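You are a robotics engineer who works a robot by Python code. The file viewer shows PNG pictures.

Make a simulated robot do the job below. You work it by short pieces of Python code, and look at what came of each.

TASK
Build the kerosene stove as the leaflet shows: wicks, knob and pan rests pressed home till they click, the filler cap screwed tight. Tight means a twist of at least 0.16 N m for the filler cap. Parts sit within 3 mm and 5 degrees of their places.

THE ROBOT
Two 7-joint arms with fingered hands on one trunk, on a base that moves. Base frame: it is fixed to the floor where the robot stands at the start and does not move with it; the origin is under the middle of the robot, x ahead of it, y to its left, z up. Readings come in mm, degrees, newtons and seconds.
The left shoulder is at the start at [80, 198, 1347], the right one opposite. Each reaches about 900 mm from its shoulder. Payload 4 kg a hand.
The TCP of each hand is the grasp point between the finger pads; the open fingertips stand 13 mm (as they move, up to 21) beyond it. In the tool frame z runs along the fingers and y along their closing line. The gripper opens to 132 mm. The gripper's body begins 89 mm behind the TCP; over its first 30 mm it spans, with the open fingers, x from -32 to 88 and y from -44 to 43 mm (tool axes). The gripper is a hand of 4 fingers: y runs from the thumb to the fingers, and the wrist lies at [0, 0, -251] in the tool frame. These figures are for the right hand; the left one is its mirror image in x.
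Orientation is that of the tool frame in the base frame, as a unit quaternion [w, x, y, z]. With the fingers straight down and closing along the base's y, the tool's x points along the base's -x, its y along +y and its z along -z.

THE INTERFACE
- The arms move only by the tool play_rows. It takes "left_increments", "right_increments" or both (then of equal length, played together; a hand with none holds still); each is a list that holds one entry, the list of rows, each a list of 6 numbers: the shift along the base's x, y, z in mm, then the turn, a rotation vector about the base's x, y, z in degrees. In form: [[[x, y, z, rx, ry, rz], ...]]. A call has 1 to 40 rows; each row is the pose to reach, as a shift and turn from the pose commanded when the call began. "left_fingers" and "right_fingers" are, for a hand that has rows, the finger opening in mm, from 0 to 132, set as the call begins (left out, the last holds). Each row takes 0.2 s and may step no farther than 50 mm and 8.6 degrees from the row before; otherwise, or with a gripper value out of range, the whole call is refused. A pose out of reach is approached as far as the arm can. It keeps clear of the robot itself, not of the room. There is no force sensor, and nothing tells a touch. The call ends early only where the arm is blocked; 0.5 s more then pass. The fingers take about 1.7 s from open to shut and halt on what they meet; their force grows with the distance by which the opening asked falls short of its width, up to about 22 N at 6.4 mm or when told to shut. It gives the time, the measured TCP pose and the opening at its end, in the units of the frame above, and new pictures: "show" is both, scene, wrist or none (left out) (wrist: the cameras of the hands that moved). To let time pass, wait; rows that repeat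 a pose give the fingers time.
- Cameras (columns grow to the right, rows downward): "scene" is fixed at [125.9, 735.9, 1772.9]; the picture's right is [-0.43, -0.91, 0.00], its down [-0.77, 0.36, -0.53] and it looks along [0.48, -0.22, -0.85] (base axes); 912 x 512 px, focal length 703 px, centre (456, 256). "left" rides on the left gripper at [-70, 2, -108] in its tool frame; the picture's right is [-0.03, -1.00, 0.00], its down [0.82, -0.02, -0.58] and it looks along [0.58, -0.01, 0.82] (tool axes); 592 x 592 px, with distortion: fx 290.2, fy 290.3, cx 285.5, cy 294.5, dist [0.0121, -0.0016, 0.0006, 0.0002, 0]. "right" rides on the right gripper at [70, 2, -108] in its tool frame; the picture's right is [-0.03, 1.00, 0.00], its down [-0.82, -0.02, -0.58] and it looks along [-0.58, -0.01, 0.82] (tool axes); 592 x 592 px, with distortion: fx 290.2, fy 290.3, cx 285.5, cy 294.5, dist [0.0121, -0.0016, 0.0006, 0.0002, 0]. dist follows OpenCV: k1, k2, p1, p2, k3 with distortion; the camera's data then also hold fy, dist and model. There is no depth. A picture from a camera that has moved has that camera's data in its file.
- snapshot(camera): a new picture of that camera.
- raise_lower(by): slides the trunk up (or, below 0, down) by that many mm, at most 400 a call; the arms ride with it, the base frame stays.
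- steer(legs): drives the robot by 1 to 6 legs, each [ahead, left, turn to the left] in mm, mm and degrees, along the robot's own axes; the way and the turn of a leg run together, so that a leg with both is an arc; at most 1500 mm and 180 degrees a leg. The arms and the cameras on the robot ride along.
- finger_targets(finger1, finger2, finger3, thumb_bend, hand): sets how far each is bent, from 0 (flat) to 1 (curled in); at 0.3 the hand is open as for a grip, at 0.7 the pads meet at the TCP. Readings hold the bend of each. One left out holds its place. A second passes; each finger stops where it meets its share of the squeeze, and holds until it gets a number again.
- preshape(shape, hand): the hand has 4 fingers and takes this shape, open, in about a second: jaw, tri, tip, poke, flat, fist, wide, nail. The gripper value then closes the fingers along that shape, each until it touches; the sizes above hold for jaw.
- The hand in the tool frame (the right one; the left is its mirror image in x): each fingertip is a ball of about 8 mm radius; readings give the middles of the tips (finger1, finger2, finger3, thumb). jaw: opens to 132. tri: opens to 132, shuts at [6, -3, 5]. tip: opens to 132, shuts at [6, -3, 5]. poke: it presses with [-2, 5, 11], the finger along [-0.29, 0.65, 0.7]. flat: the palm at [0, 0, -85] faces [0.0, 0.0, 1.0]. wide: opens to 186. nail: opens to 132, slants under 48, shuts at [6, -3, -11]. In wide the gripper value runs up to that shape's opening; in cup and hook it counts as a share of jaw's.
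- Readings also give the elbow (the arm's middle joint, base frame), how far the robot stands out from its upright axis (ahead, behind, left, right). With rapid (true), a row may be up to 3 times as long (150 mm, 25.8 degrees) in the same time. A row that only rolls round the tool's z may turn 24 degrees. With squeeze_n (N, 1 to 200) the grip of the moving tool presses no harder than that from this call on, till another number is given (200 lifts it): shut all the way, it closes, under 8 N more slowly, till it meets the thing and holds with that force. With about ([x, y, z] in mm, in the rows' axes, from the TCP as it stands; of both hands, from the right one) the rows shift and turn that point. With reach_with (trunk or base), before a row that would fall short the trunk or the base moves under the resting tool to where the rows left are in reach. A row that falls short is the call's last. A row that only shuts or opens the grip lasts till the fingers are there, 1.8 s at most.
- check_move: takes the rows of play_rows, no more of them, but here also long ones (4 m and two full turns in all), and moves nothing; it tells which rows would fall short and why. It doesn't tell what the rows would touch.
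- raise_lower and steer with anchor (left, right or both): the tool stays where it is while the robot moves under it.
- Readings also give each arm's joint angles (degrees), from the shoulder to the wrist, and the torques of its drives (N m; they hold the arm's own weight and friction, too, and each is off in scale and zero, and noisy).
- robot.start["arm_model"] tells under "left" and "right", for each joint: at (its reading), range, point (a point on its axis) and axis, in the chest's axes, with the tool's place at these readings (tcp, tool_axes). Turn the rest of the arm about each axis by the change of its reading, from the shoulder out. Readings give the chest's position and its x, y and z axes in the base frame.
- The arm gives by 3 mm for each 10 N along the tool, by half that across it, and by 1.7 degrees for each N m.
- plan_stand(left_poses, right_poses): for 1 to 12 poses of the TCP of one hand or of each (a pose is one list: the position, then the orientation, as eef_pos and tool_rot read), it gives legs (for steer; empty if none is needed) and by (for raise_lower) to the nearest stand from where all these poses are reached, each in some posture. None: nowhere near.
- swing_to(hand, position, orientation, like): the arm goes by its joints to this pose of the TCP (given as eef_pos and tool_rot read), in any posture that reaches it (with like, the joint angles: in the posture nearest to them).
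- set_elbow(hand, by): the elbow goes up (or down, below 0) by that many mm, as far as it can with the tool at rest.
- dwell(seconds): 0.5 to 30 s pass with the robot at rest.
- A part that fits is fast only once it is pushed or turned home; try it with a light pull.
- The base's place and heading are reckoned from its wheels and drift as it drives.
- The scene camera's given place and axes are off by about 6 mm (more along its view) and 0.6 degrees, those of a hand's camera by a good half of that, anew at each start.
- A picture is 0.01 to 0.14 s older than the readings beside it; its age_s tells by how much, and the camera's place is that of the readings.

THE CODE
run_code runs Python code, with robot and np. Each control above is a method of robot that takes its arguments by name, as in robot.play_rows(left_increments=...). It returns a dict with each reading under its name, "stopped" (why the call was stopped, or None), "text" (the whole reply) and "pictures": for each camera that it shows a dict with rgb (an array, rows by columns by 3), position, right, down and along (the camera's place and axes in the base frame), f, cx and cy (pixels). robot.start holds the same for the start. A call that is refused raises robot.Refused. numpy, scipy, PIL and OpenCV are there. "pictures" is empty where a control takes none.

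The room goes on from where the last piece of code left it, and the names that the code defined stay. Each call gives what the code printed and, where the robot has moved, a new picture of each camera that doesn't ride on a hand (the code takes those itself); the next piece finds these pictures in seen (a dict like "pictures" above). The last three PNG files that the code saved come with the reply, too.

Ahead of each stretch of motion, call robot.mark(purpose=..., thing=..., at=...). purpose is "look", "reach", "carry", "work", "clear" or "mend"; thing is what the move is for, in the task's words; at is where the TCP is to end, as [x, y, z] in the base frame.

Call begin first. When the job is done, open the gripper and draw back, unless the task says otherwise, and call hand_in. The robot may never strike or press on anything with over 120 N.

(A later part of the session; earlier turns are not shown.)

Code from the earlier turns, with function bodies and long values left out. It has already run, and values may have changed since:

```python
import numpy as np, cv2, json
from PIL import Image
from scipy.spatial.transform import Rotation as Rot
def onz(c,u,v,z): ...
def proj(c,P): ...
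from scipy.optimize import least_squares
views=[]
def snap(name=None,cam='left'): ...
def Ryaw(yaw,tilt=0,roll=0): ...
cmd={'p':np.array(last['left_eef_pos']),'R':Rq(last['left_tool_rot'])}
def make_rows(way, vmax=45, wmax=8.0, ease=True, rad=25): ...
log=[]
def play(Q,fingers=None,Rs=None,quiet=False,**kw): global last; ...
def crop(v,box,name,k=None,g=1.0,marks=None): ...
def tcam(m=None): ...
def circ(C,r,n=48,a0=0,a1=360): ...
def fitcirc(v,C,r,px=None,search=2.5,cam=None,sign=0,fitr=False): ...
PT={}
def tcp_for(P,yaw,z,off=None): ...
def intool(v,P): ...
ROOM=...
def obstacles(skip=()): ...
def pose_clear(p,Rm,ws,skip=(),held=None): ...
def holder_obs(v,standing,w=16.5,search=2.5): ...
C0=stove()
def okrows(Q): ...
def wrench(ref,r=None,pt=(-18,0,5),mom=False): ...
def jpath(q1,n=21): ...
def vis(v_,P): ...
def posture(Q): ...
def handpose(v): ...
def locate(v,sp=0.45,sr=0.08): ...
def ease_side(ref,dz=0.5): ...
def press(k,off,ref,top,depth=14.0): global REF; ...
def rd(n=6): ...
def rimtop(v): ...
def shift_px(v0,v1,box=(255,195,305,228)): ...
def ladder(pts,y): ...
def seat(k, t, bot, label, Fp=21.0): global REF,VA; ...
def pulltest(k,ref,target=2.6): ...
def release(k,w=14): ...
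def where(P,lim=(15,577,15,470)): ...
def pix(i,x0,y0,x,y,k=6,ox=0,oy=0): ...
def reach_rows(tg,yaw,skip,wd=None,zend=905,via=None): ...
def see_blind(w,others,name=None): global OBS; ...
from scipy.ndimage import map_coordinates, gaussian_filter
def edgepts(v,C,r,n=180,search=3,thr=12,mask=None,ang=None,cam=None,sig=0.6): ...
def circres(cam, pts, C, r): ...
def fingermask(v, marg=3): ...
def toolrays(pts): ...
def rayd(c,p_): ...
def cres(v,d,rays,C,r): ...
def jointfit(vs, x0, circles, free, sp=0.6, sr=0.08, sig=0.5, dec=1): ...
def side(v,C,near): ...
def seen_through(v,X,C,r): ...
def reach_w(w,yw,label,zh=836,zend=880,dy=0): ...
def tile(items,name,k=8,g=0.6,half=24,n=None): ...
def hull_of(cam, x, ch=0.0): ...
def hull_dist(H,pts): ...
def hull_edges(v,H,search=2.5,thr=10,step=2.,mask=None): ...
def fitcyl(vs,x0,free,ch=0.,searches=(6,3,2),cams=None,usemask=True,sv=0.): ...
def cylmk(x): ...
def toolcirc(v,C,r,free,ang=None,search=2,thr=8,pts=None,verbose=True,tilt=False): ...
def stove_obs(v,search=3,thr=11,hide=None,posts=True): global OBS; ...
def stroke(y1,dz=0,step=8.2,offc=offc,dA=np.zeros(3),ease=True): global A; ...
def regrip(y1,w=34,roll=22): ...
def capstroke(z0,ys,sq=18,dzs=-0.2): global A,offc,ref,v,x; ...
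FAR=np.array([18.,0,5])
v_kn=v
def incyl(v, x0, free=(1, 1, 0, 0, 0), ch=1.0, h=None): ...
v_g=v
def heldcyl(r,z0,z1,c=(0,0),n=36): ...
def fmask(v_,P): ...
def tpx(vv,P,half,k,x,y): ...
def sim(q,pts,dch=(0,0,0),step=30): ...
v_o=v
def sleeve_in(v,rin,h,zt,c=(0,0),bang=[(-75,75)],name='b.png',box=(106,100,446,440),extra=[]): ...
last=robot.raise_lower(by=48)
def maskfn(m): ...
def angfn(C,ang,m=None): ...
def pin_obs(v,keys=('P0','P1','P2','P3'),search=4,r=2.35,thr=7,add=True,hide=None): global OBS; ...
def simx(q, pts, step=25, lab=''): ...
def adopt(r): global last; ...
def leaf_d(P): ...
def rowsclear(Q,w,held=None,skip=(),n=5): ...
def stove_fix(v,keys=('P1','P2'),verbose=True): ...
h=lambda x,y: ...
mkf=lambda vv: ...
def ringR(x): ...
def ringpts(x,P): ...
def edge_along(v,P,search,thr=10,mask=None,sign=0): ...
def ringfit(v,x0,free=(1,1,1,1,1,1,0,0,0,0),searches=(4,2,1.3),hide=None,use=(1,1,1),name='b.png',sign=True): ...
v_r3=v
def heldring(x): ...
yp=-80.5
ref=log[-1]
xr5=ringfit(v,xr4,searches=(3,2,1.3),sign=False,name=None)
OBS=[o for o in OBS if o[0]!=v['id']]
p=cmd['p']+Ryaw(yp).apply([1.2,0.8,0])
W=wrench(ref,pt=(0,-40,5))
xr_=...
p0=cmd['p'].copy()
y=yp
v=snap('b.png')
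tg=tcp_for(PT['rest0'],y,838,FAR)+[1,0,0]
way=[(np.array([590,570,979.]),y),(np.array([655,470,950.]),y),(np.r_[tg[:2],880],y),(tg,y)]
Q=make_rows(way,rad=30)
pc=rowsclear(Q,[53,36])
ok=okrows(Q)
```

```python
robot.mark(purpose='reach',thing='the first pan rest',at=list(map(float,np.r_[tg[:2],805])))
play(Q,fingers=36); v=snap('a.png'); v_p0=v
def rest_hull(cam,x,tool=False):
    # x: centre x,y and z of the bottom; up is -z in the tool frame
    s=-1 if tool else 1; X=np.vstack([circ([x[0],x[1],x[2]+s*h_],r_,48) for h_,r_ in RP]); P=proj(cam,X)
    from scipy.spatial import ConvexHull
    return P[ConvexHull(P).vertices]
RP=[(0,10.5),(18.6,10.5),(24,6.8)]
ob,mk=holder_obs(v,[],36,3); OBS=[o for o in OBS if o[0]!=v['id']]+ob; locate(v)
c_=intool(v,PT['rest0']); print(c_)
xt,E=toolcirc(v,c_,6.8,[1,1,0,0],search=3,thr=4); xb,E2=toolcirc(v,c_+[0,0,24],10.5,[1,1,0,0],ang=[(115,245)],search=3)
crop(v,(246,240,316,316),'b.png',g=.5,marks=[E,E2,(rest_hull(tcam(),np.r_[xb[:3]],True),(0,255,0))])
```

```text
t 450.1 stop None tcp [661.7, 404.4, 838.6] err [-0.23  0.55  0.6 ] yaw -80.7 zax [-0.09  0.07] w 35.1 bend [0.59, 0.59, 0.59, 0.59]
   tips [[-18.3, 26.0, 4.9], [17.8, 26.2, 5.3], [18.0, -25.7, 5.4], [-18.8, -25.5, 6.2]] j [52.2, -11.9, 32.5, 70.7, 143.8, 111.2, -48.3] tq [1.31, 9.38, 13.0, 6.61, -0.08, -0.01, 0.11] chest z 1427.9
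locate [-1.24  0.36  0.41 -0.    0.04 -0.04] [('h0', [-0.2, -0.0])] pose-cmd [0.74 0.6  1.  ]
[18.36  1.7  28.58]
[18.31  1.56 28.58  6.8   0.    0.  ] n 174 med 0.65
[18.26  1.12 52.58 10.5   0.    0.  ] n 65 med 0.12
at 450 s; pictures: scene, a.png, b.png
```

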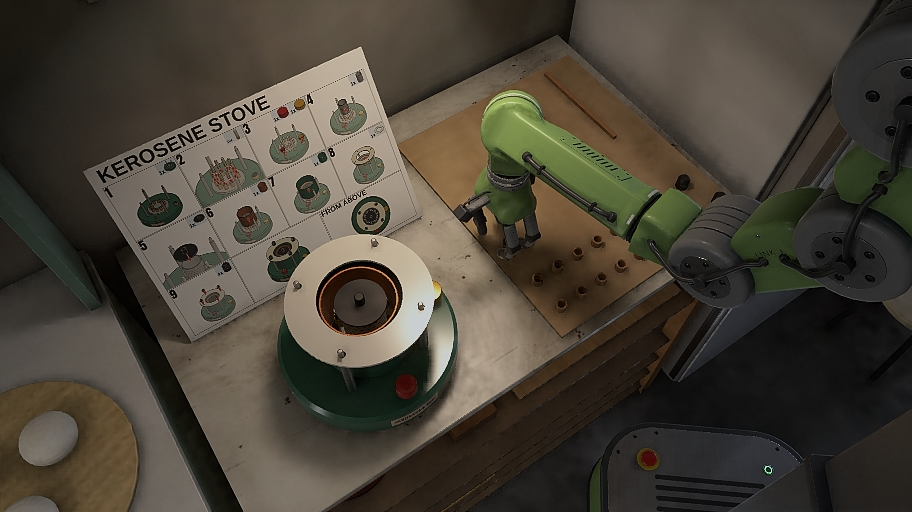

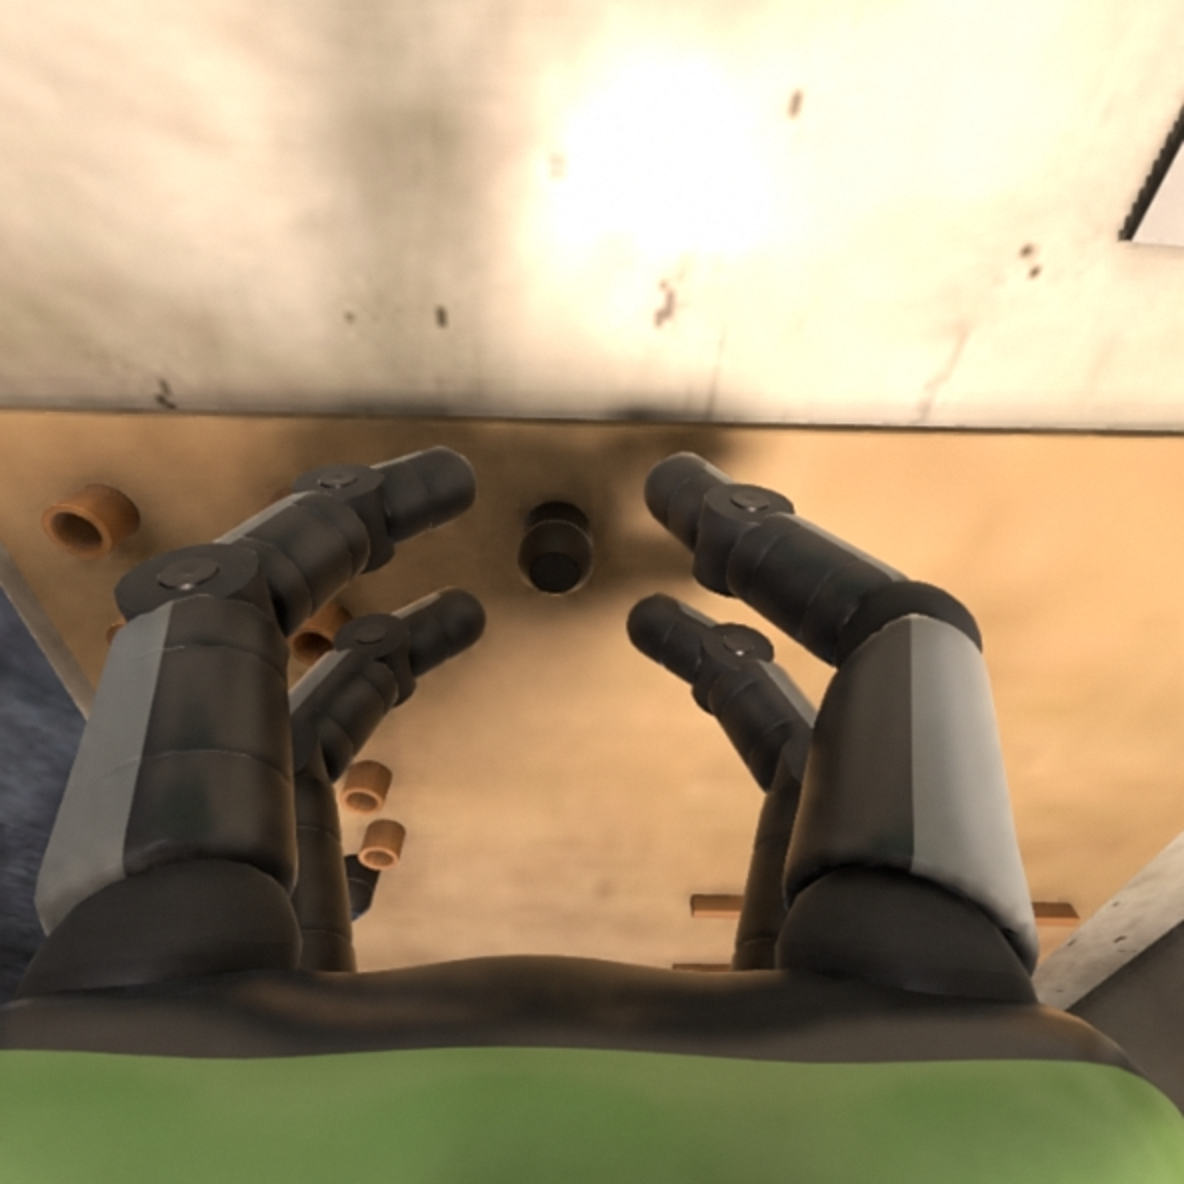

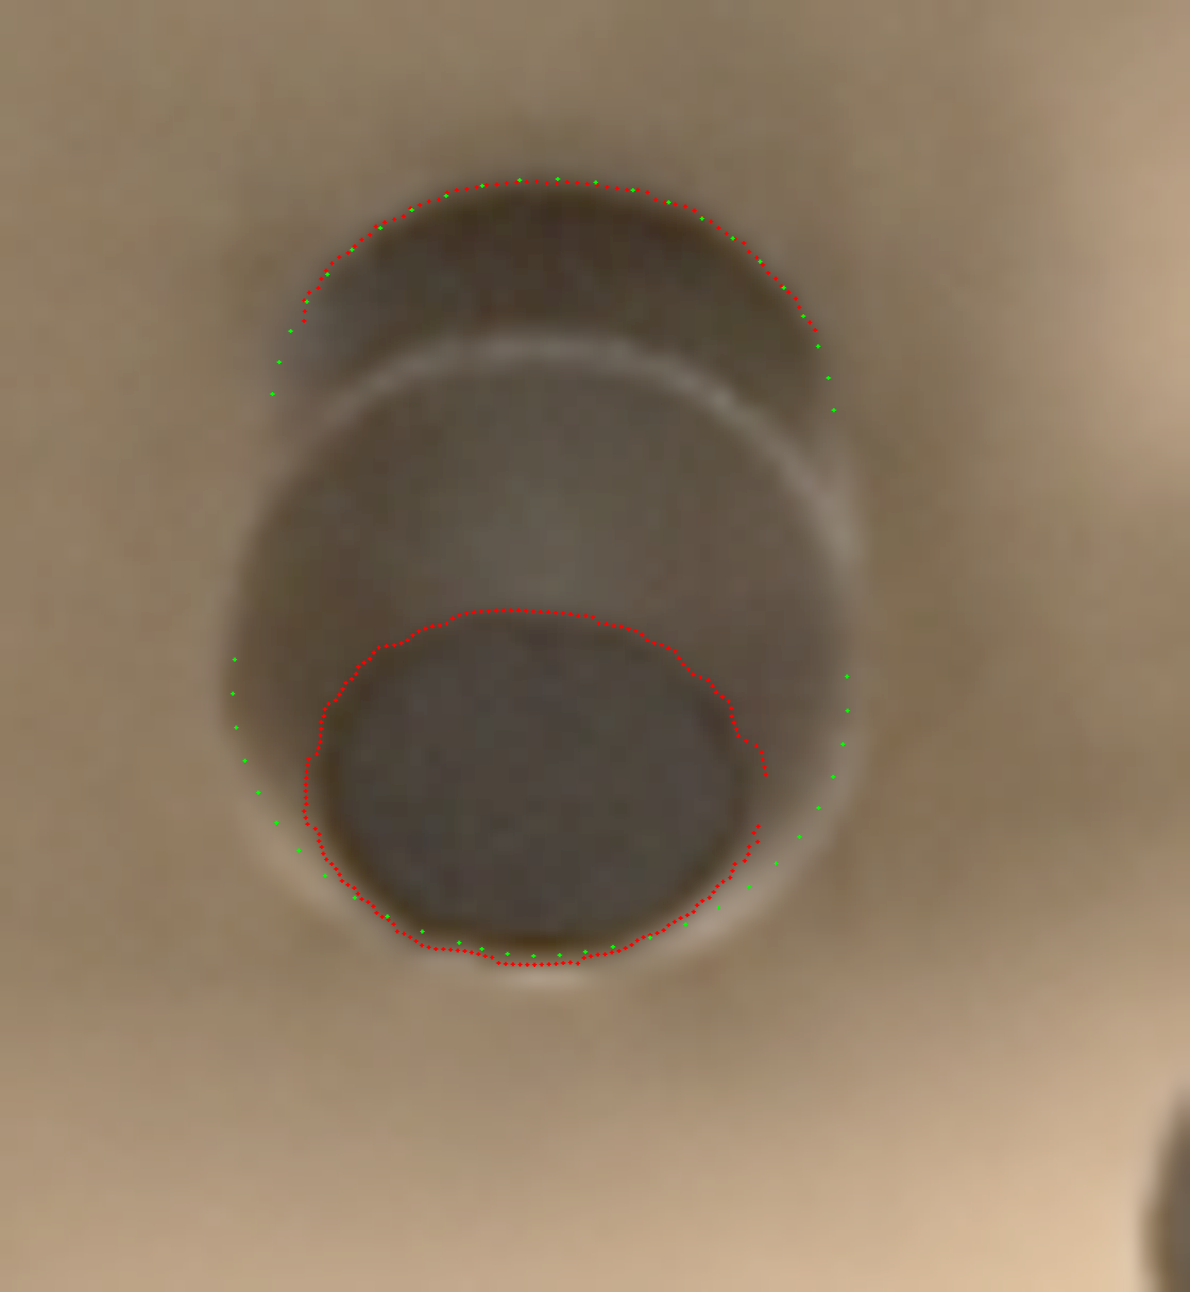

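```python
prof=lambda P,hs:[circ([P[0],P[1],786.4+h_],r_,20) for h_,r_ in hs]
hs=[(0,10.8),(13,10.8),(24,7)]
it=[(v_o,PT['rest0']),(v_kn,PT['rest1']),(v_g,PT['rest1']),(v_o,PT['rest1']),(v_g,PT['rest2']),(views[68],PT['rest0']),(views[80],PT['rest0']),(v_r3,PT['rest2'])]
tile([(vv,P-[0,0,12],[]) for vv,P in it],'a.png',k=6,g=.5,half=36,n=4)
tile([(vv,P-[0,0,12],prof(P,hs)) for vv,P in it],'b.png',k=6,g=.5,half=36,n=4)
```

```text
at 450 s; pictures: a.png, b.png
```

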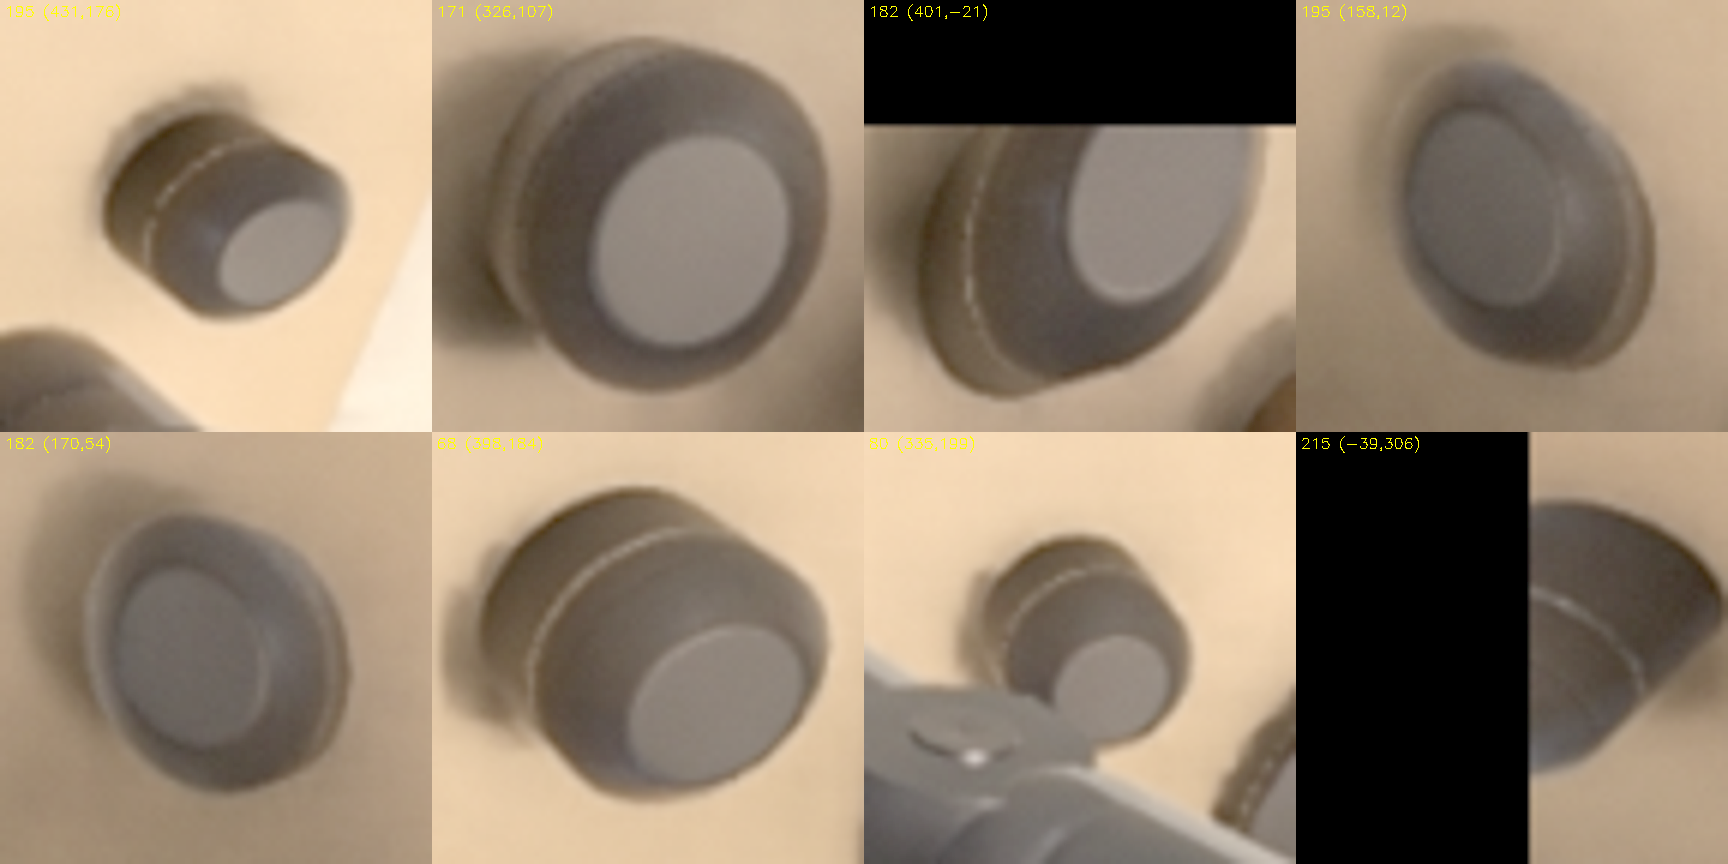

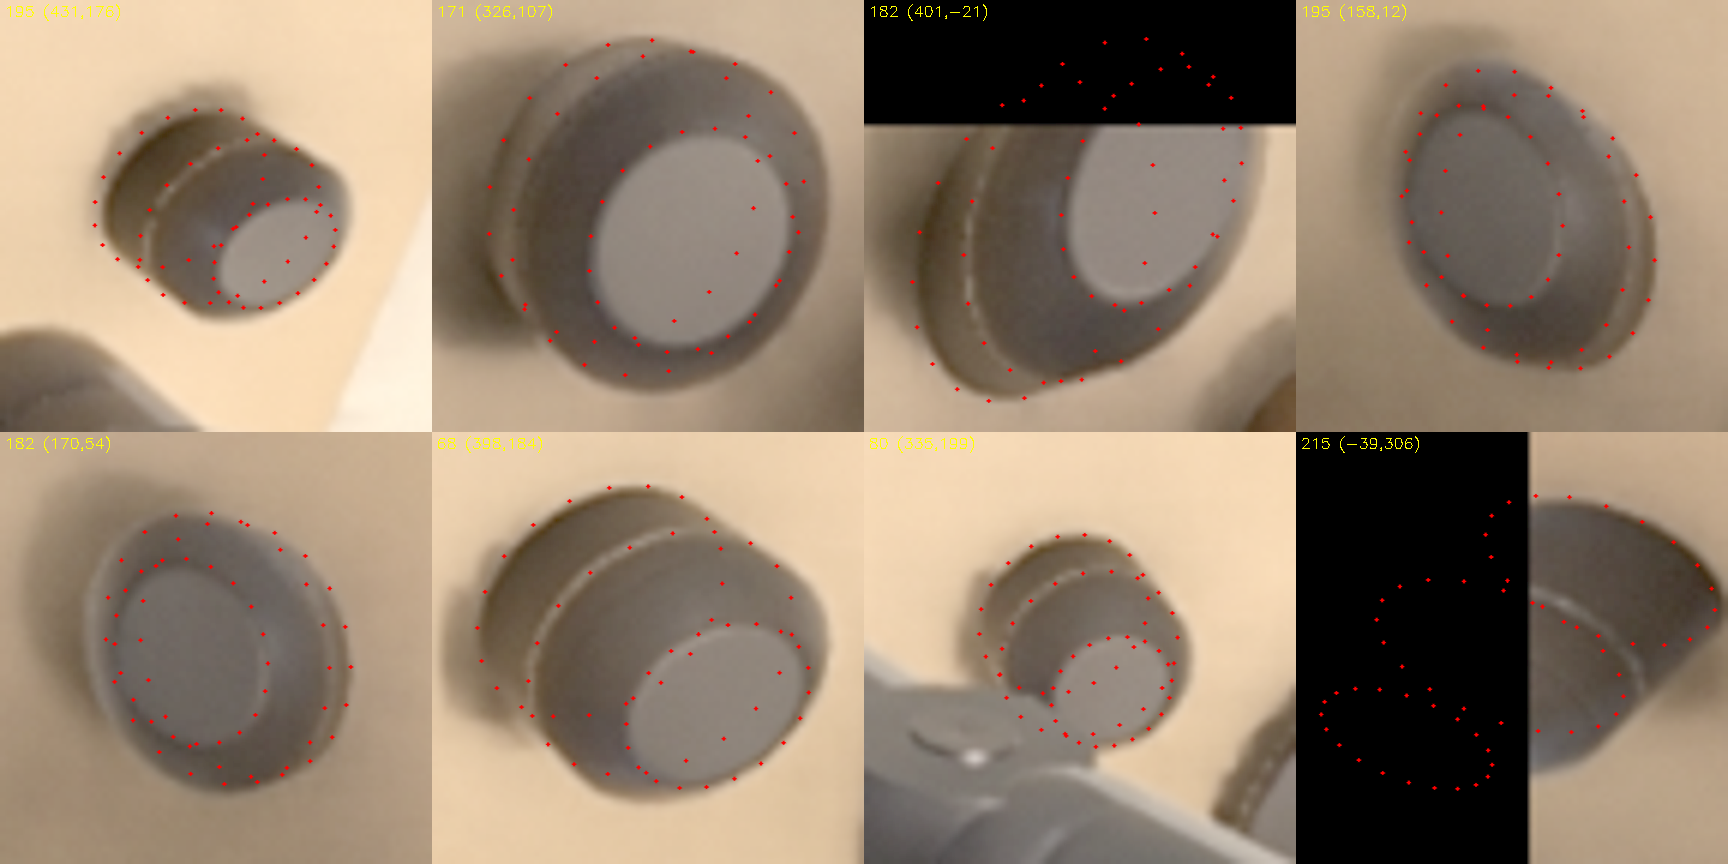

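```python
RP=[(0,10.6),(20,10.6),(24,6.8)]
def rest_pts(x):
    X=np.vstack([circ([0,0,-h_],r_,48) for h_,r_ in RP]); return np.array(x[:3])+Rot.from_euler('xy',x[3:5],degrees=True).apply(X)
def rest_fit(v,x0,free=(1,1,0,0,0),searches=(3,1.6),sides=False,verbose=True,thr=None):
    from scipy.spatial import ConvexHull
    x=np.r_[x0,0,0][:5].astype(float); free=np.array(free,bool); tc=tcam(); m=fingermask(v,0)
    hull=lambda z:(lambda P:P[ConvexHull(P).vertices])(proj(tc,rest_pts(z)))
    for se in searches:
        E=hull_edges(v,hull(x),se,mask=m)
        def f(y):
            z=x.copy(); z[free]=y; return hull_dist(hull(z),E)
        r_=least_squares(f,x[free],loss='soft_l1',f_scale=.3); x[free]=r_.x
    if verbose: print('rest',x.round(2),'n',len(E),'med %.2f'%np.median(np.abs(r_.fun)))
    return x,E,hull(x)
x,E,Hh=rest_fit(v,[18.3,1.3,52.6])
p=cmd['p']+Ryaw(y).apply([x[0]-17.9,x[1],0])
play(ladder([p+[0,0,-12],p+[0,0,-25],p+[0,0,-31],p+[0,0,-33]],y),fingers=31,quiet=True); ref=log[-1]
v=snap(); x,E,Hh=rest_fit(v,[17.9,0,19.6])
if abs(x[0]-17.9)<1.3 and abs(x[1])<1.5:
    play(ladder([cmd['p']],y),fingers=11,squeeze_n=200); print(wrench(ref,pt=(18,0,5)))
    v=snap(); x,E,Hh=rest_fit(v,x[:3]); XR=x
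crop(v,(226,240,336,350),'b.png',g=.5,marks=[E,(Hh,(0,255,0))])
```

```text
rest [17.94  1.37 52.6   0.    0.  ] n 58 med 0.67
rest [19.16 -0.47 19.6   0.    0.  ] n 60 med 0.31
t 452.4 stop None tcp [659.2, 405.1, 804.0] err [-1.38  1.52 -1.  ] yaw -80.7 zax [ 0. -0.] w 14.6 bend [0.72, 0.65, 0.66, 0.68]
   tips [[-17.8, 5.1, 0.1], [17.5, 16.1, 4.4], [18.5, -14.9, 5.2], [-19.1, -5.9, 0.0]] j [52.4, -9.3, 27.7, 67.5, 147.6, 103.5, -44.8] tq [1.21, 10.46, 13.25, 6.85, -0.14, 0.08, 0.14] chest z 1427.9
[-0.13  0.98 -1.64]
rest [20.37  0.14 19.6   0.    0.  ] n 23 med 0.63
at 452 s; pictures: scene, b.png
```

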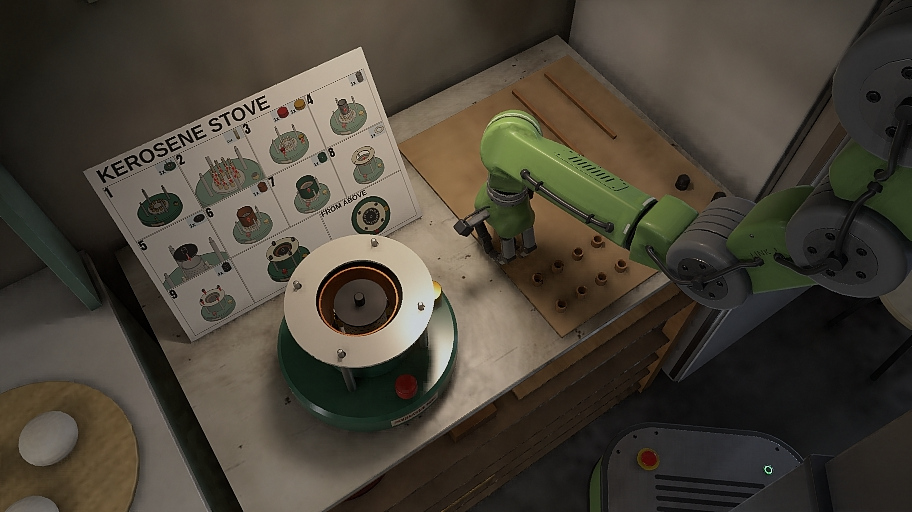

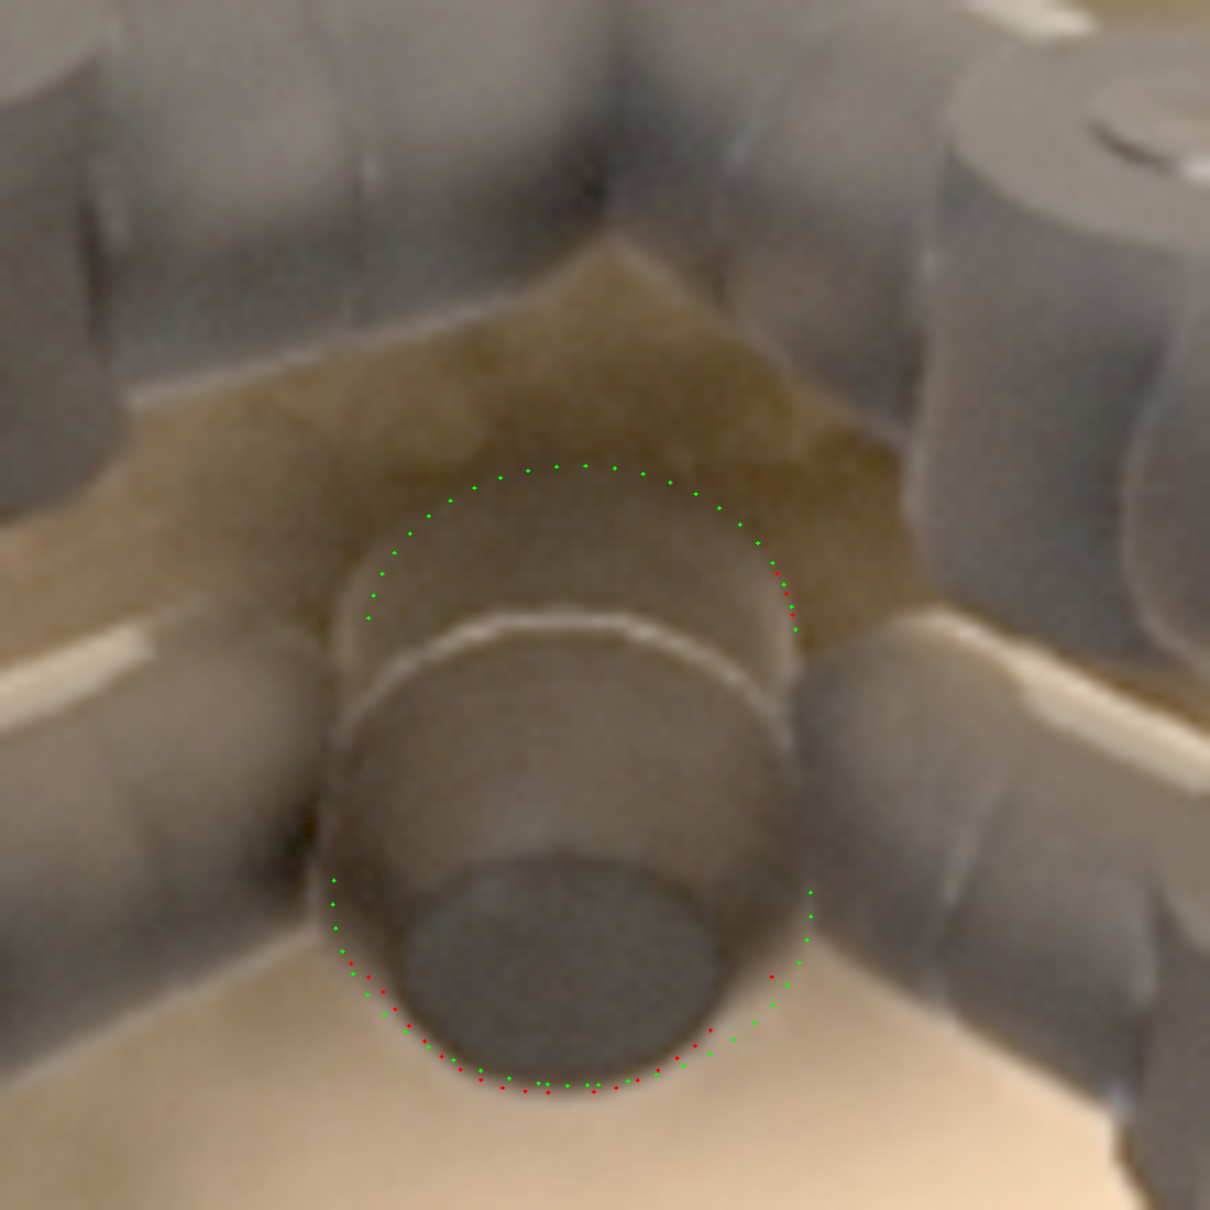

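```python
def seam_pts(v,C,r=10.5,search=3):
    tc=tcam(); P=proj(tc,circ(C,r,25,128,236)); Pc=proj(tc,C)[0]; N=P-Pc; N/=np.linalg.norm(N,axis=1)[:,None]; g=gaussian_filter(v['rgb'].astype(float).sum(-1),.5); s=np.arange(-search-2,search+2.01,.25); out=[]
    for p_,n_ in zip(P,N):
        q=p_+s[:,None]*n_; I=map_coordinates(g,[q[:,1],q[:,0]],order=3); d=2*I[8:-8]-I[:-16]-I[16:]; j=d.argmax()
        if d[j]>8 and 0<j<len(d)-1: out.append(p_+n_*(s[8+j]+.25*.5*(d[j-1]-d[j+1])/(d[j-1]-2*d[j]+d[j+1])))
    return np.array(out).reshape(-1,2)
def rest_in(v,x0,zb,name=None):
    E=seam_pts(v,np.r_[x0[:2],zb-13],search=4); xs,_=toolcirc(v,np.r_[x0[:2],zb-13],10.5,[1,1,0,0],pts=E,verbose=False)
    c,rr,P,scv=fitcirc(v,np.r_[xs[:2],zb-24],6.8,search=3,cam=tcam()); xt=onz(tcam(),*c,zb-24)
    xb,Eb=toolcirc(v,np.r_[xs[:2],zb],10.6,[1,1,0,0],ang=[(120,240)],search=2.5,thr=12,verbose=False) if len(edgepts(v,np.r_[xs[:2],zb],10.6,search=2.5,thr=12,cam=tcam(),mask=angfn(xs,[(120,240)])))>15 else (np.full(6,np.nan),np.zeros((0,2)))
    print('  rest at zb %.1f: top'%zb,xt[:2].round(2),'(%.0f)'%scv,'seam',xs[:2].round(2),len(E),'foot',xb[:2].round(2),len(Eb))
    if name: crop(v,(226,240,336,350),name,g=.5,marks=[E,P[::2]]+([Eb] if len(Eb) else []))
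    return xt,xs,xb
vA,vB,vC=v_p0,views[-2],views[-1]
for vv in (vB,vC):
    ob,mk=holder_obs(vv,[],31,3); OBS=[o for o in OBS if o[0]!=vv['id']]+ob; locate(vv); print(intool(vv,PT['rest0']-[0,0,24]))
rest_in(vA,[18.3,1.3],52.6); rest_in(vB,[18.5,-.3],19); _=rest_in(vC,[19,0],19,'b.png')
```

```text
locate [-0.55  0.15  0.29 -0.01  0.02 -0.03] [('h1', [-0.3, -0.0])] pose-cmd [-0.38  0.81 -0.01]
[18.68 -0.7  18.57]
locate [-0.45  0.17  0.19 -0.01  0.01 -0.03] [('h1', [-0.3, -0.1])] pose-cmd [-0.12  0.86 -0.04]
[18.68 -0.41 18.55]
  rest at zb 52.6: top [18.54  1.35] (8) seam [18.1   1.29] 24 foot [18.38  1.15] 60
  rest at zb 19.0: top [19.02 -0.76] (9) seam [18.48 -0.61] 25 foot [18.83 -0.57] 57
  rest at zb 19.0: top [20.43  0.61] (10) seam [19.56  0.55] 25 foot [nan nan] 0
at 452 s; pictures: b.png
```

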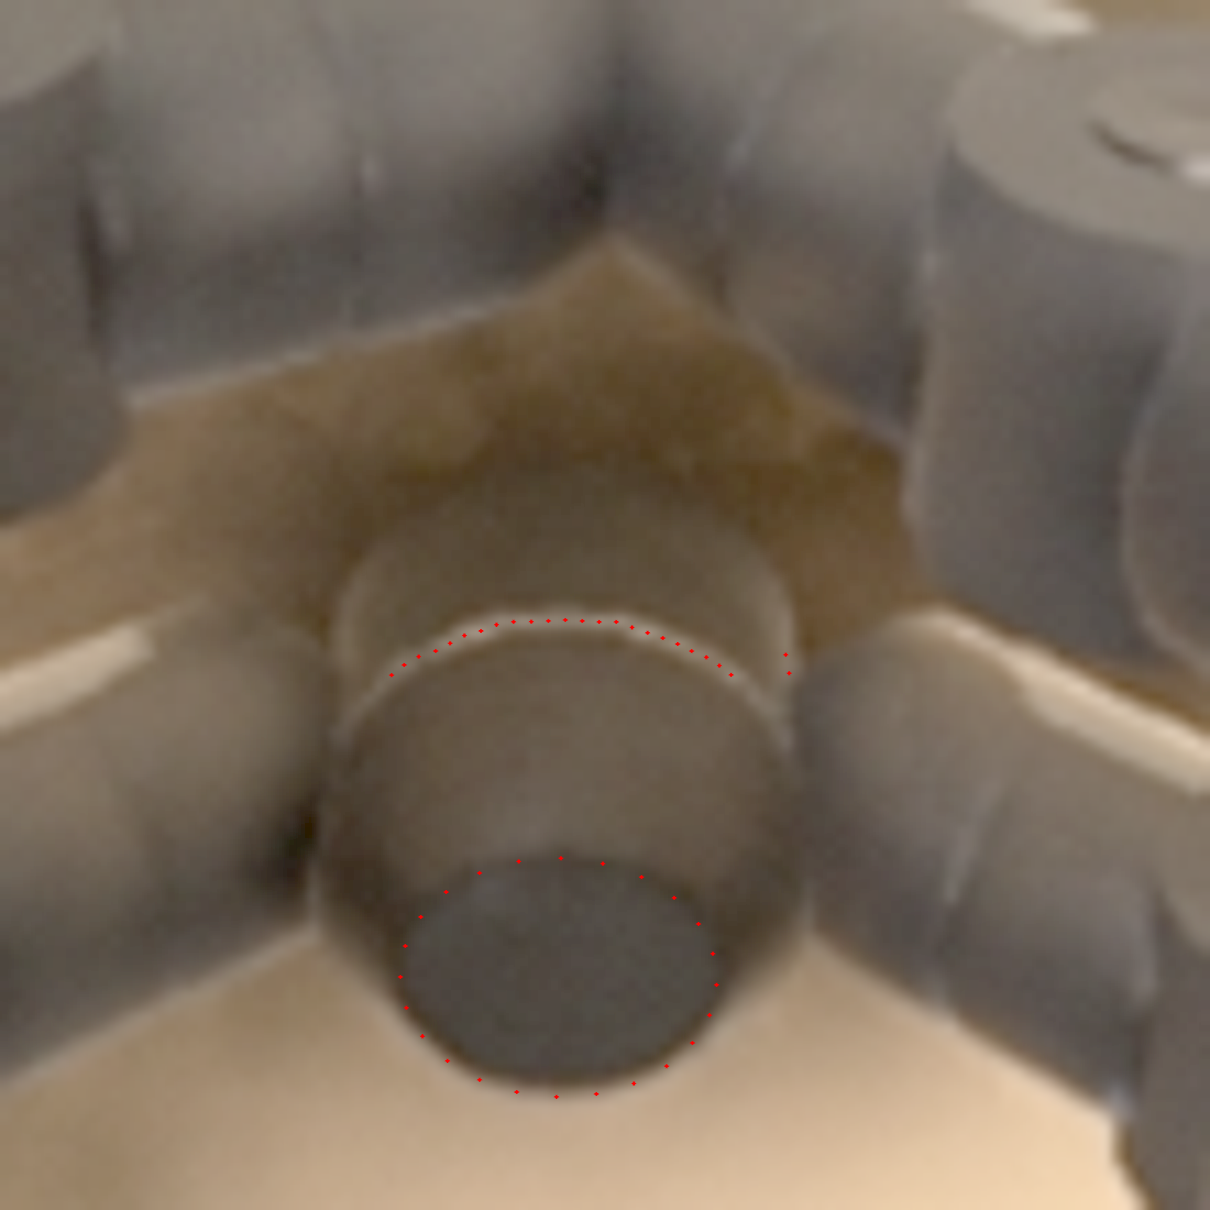

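```python
import inspect
v=snap('a.png')
s=snap(cam='scene'); Image.fromarray(s['rgb']).resize((1824,1024),Image.BICUBIC).save('b.png')
```

```text
at 452 s; pictures: a.png, b.png
```

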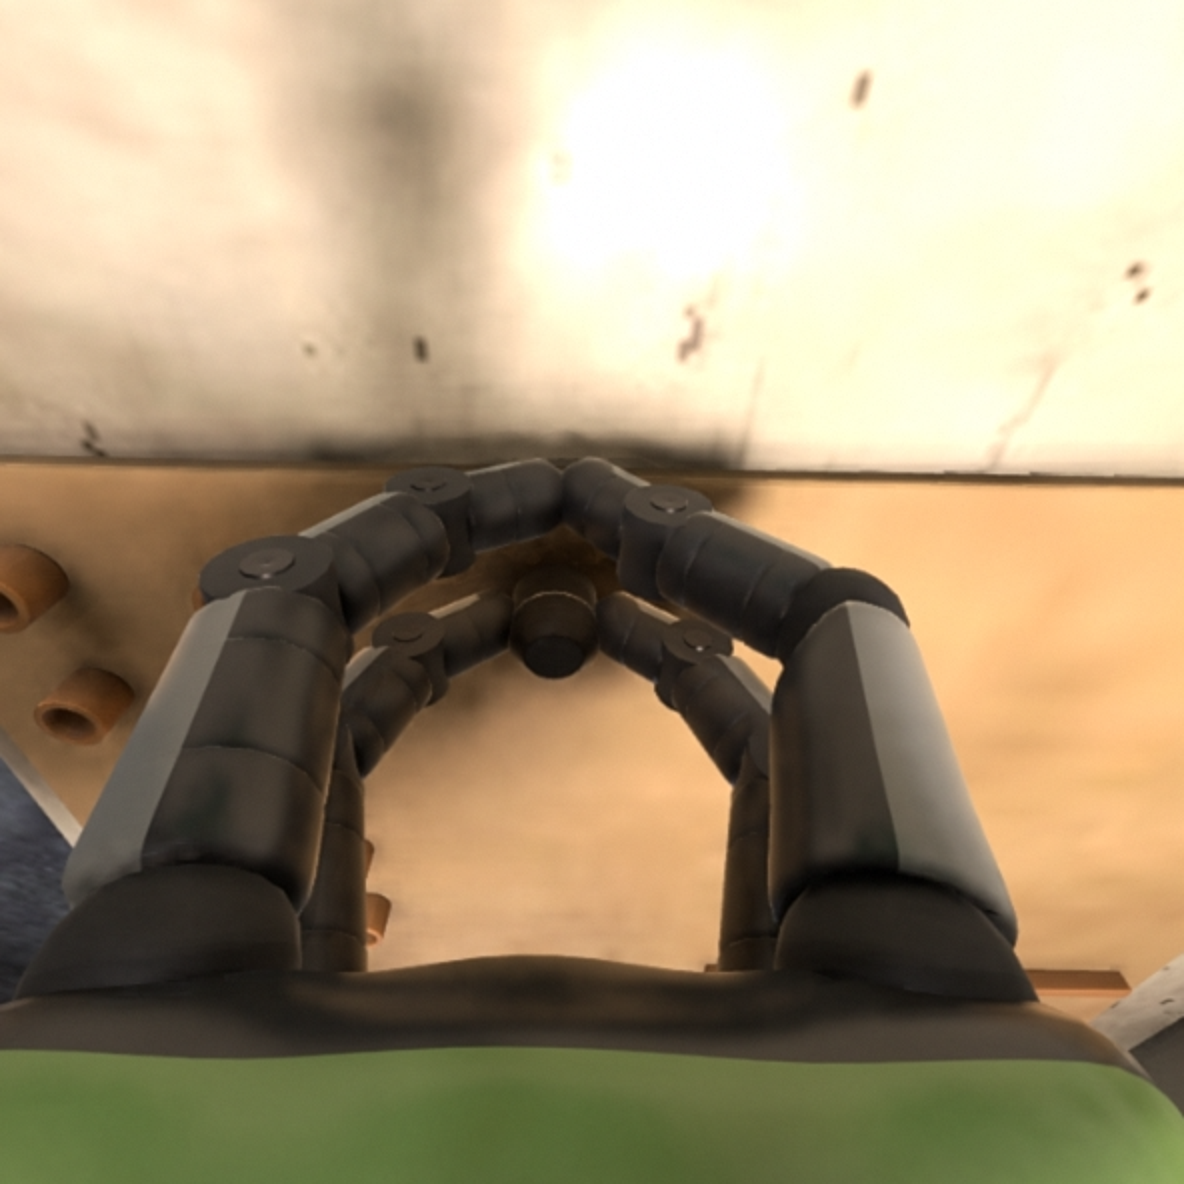

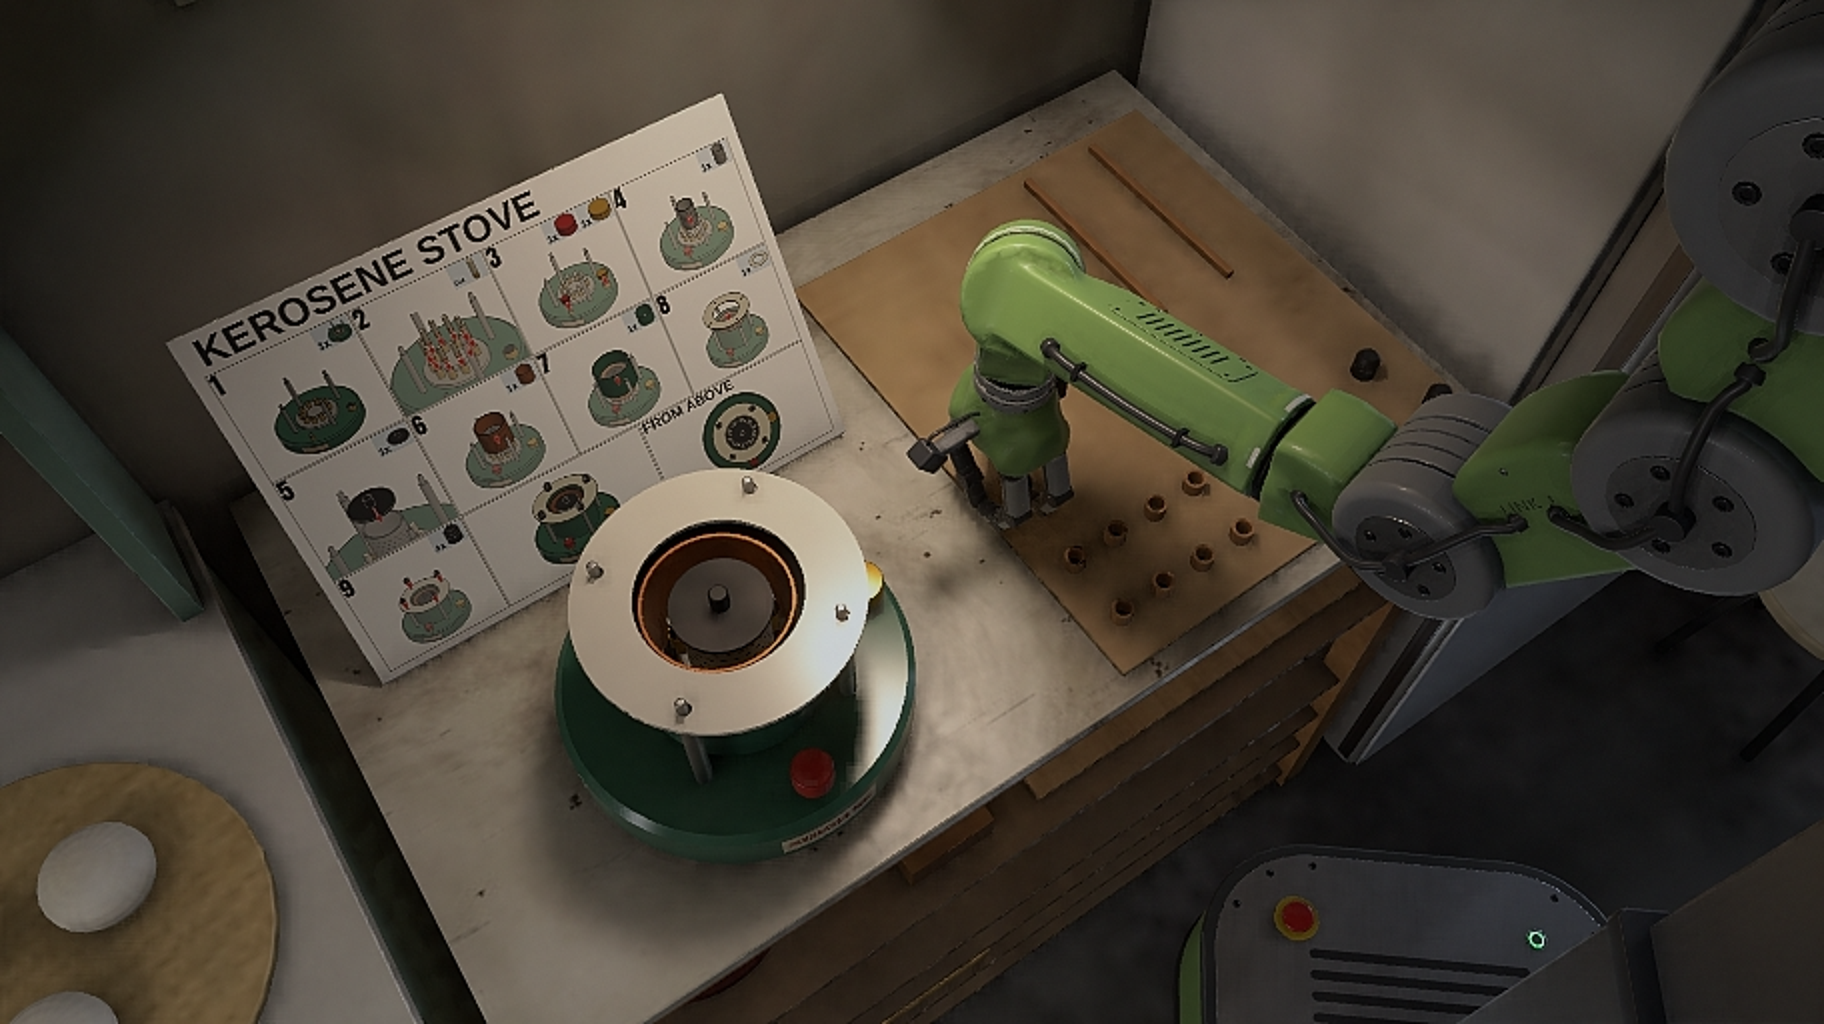

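```python
R0=ROOM.pop('rest0')
inh=np.array([18.7,0.55]); zb=17.5
tgt=tcp_for(PT['P0'],y,998,np.r_[inh,0])+np.array([1.5,-0.5,0]); print(tgt)
Q=make_rows([(cmd['p']+[0,0,45],y),((650,480,975),y),((642,600,998),y),(tgt,y)],vmax=45,rad=50)
print(Q.round(1)); print(okrows(Q)); print(posture(Q))
print(rowsclear(Q,[10],held=heldcyl(10.6,-6.5,17.5,inh),skip=('board','table'),n=8))
print(obstacles(()).keys())
Qd=np.vstack([Q,ladder([tgt-[0,0,38]],y)]); print(okrows(Qd)); print(rowsclear(Qd,[10,34],skip=('board','table'),n=8))
```

```text
[645.29 745.75 998.  ]
[[660.6 403.6 824.8 -80.5]
 [659.4 412.4 860.7 -80.5]
 [656.4 433.5 899.  -80.5]
 [653.3 456.6 936.3 -80.5]
 [650.  486.9 967.4 -80.5]
 [646.9 527.2 984.  -80.5]
 [644.2 570.4 991.9 -80.5]
 [642.9 614.  996.8 -80.5]
 [643.3 657.9 998.  -80.5]
 [644.3 701.8 998.  -80.5]
 [645.  732.6 998.  -80.5]
 [645.3 745.7 998.  -80.5]]
ok
zone j1-3 [ 52. -11.  30.] | j4 min 34 j6 max 141 j7 -90..-47 | end [ 86.  37.  26.  34. 140. 119. -87.]
[(25.3, 'P3'), (26.0, 'P0'), (31.3, 'ring'), (47.0, 'dknob'), (61.8, 'cap'), (69.0, 'neck'), (70.3, 'P2'), (77.0, 'tank')]
dict_keys(['rest1', 'rest2', 'rest3', 'cap', 'spindle', 'dknob', 'ring', 'P0', 'P1', 'P2', 'P3', 'U0', 'U1', 'U2', 'U3', 'U4', 'U5', 'U6', 'U7', 'U8', 'U9', 'tank', 'neck'])
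ok
[(-2.9, 'P0'), (4.0, 'ring'), (25.4, 'P3'), (42.8, 'dknob'), (61.8, 'cap'), (62.7, 'P2'), (69.0, 'neck'), (70.4, 'P1')]
at 452 s; pictures: scene
```

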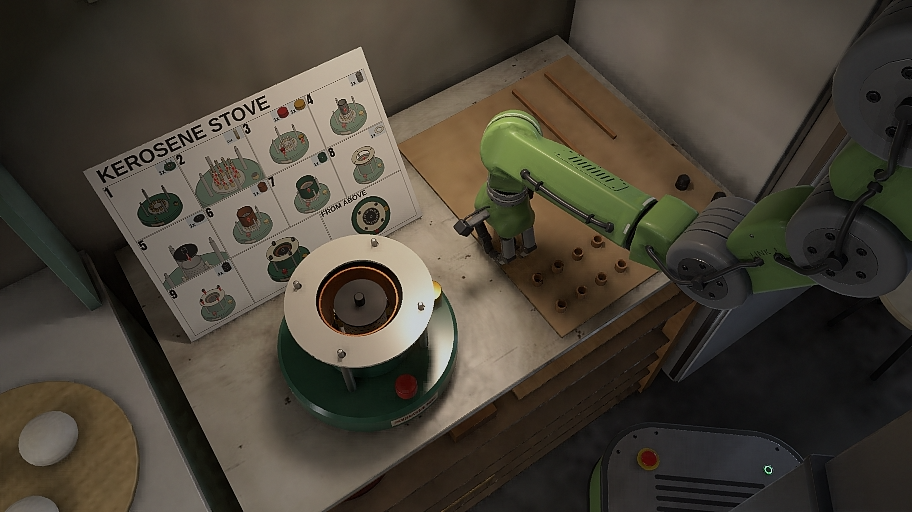

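```python
robot.mark(purpose='carry',thing='pan rest',at=[645,745,960])
Q=np.vstack([ladder([cmd['p']+[0,0,6]],y),Q])
play(Q)
v=v_p0=snap('a.png')
xt,xs,xb=rest_in(v,inh,zb,'b.png')
out,mk=pin_obs(v); print(out)
```

```text
t 455.5 stop None tcp [644.1, 747.2, 997.4] err [-1.19  1.45 -0.6 ] yaw -80.5 zax [ 0. -0.] w 14.5 bend [0.72, 0.65, 0.66, 0.67]
   tips [[-17.9, 5.1, 0.3], [17.5, 16.1, 4.4], [17.2, -15.8, 3.4], [-17.9, -6.8, 1.6]] j [86.6, 37.0, 26.1, 33.6, 139.7, 119.2, -87.1] tq [0.52, 24.35, 17.23, 6.88, -0.08, -0.08, 0.13] chest z 1429.0
  rest at zb 17.5: top [19.24  0.46] (17) seam [18.64  0.6 ] 24 foot [19.14  0.88] 60
{'P1': array([ 72.87, 265.75]), 'P3': array([271.26, 393.57])}
at 456 s; pictures: scene, a.png, b.png
```

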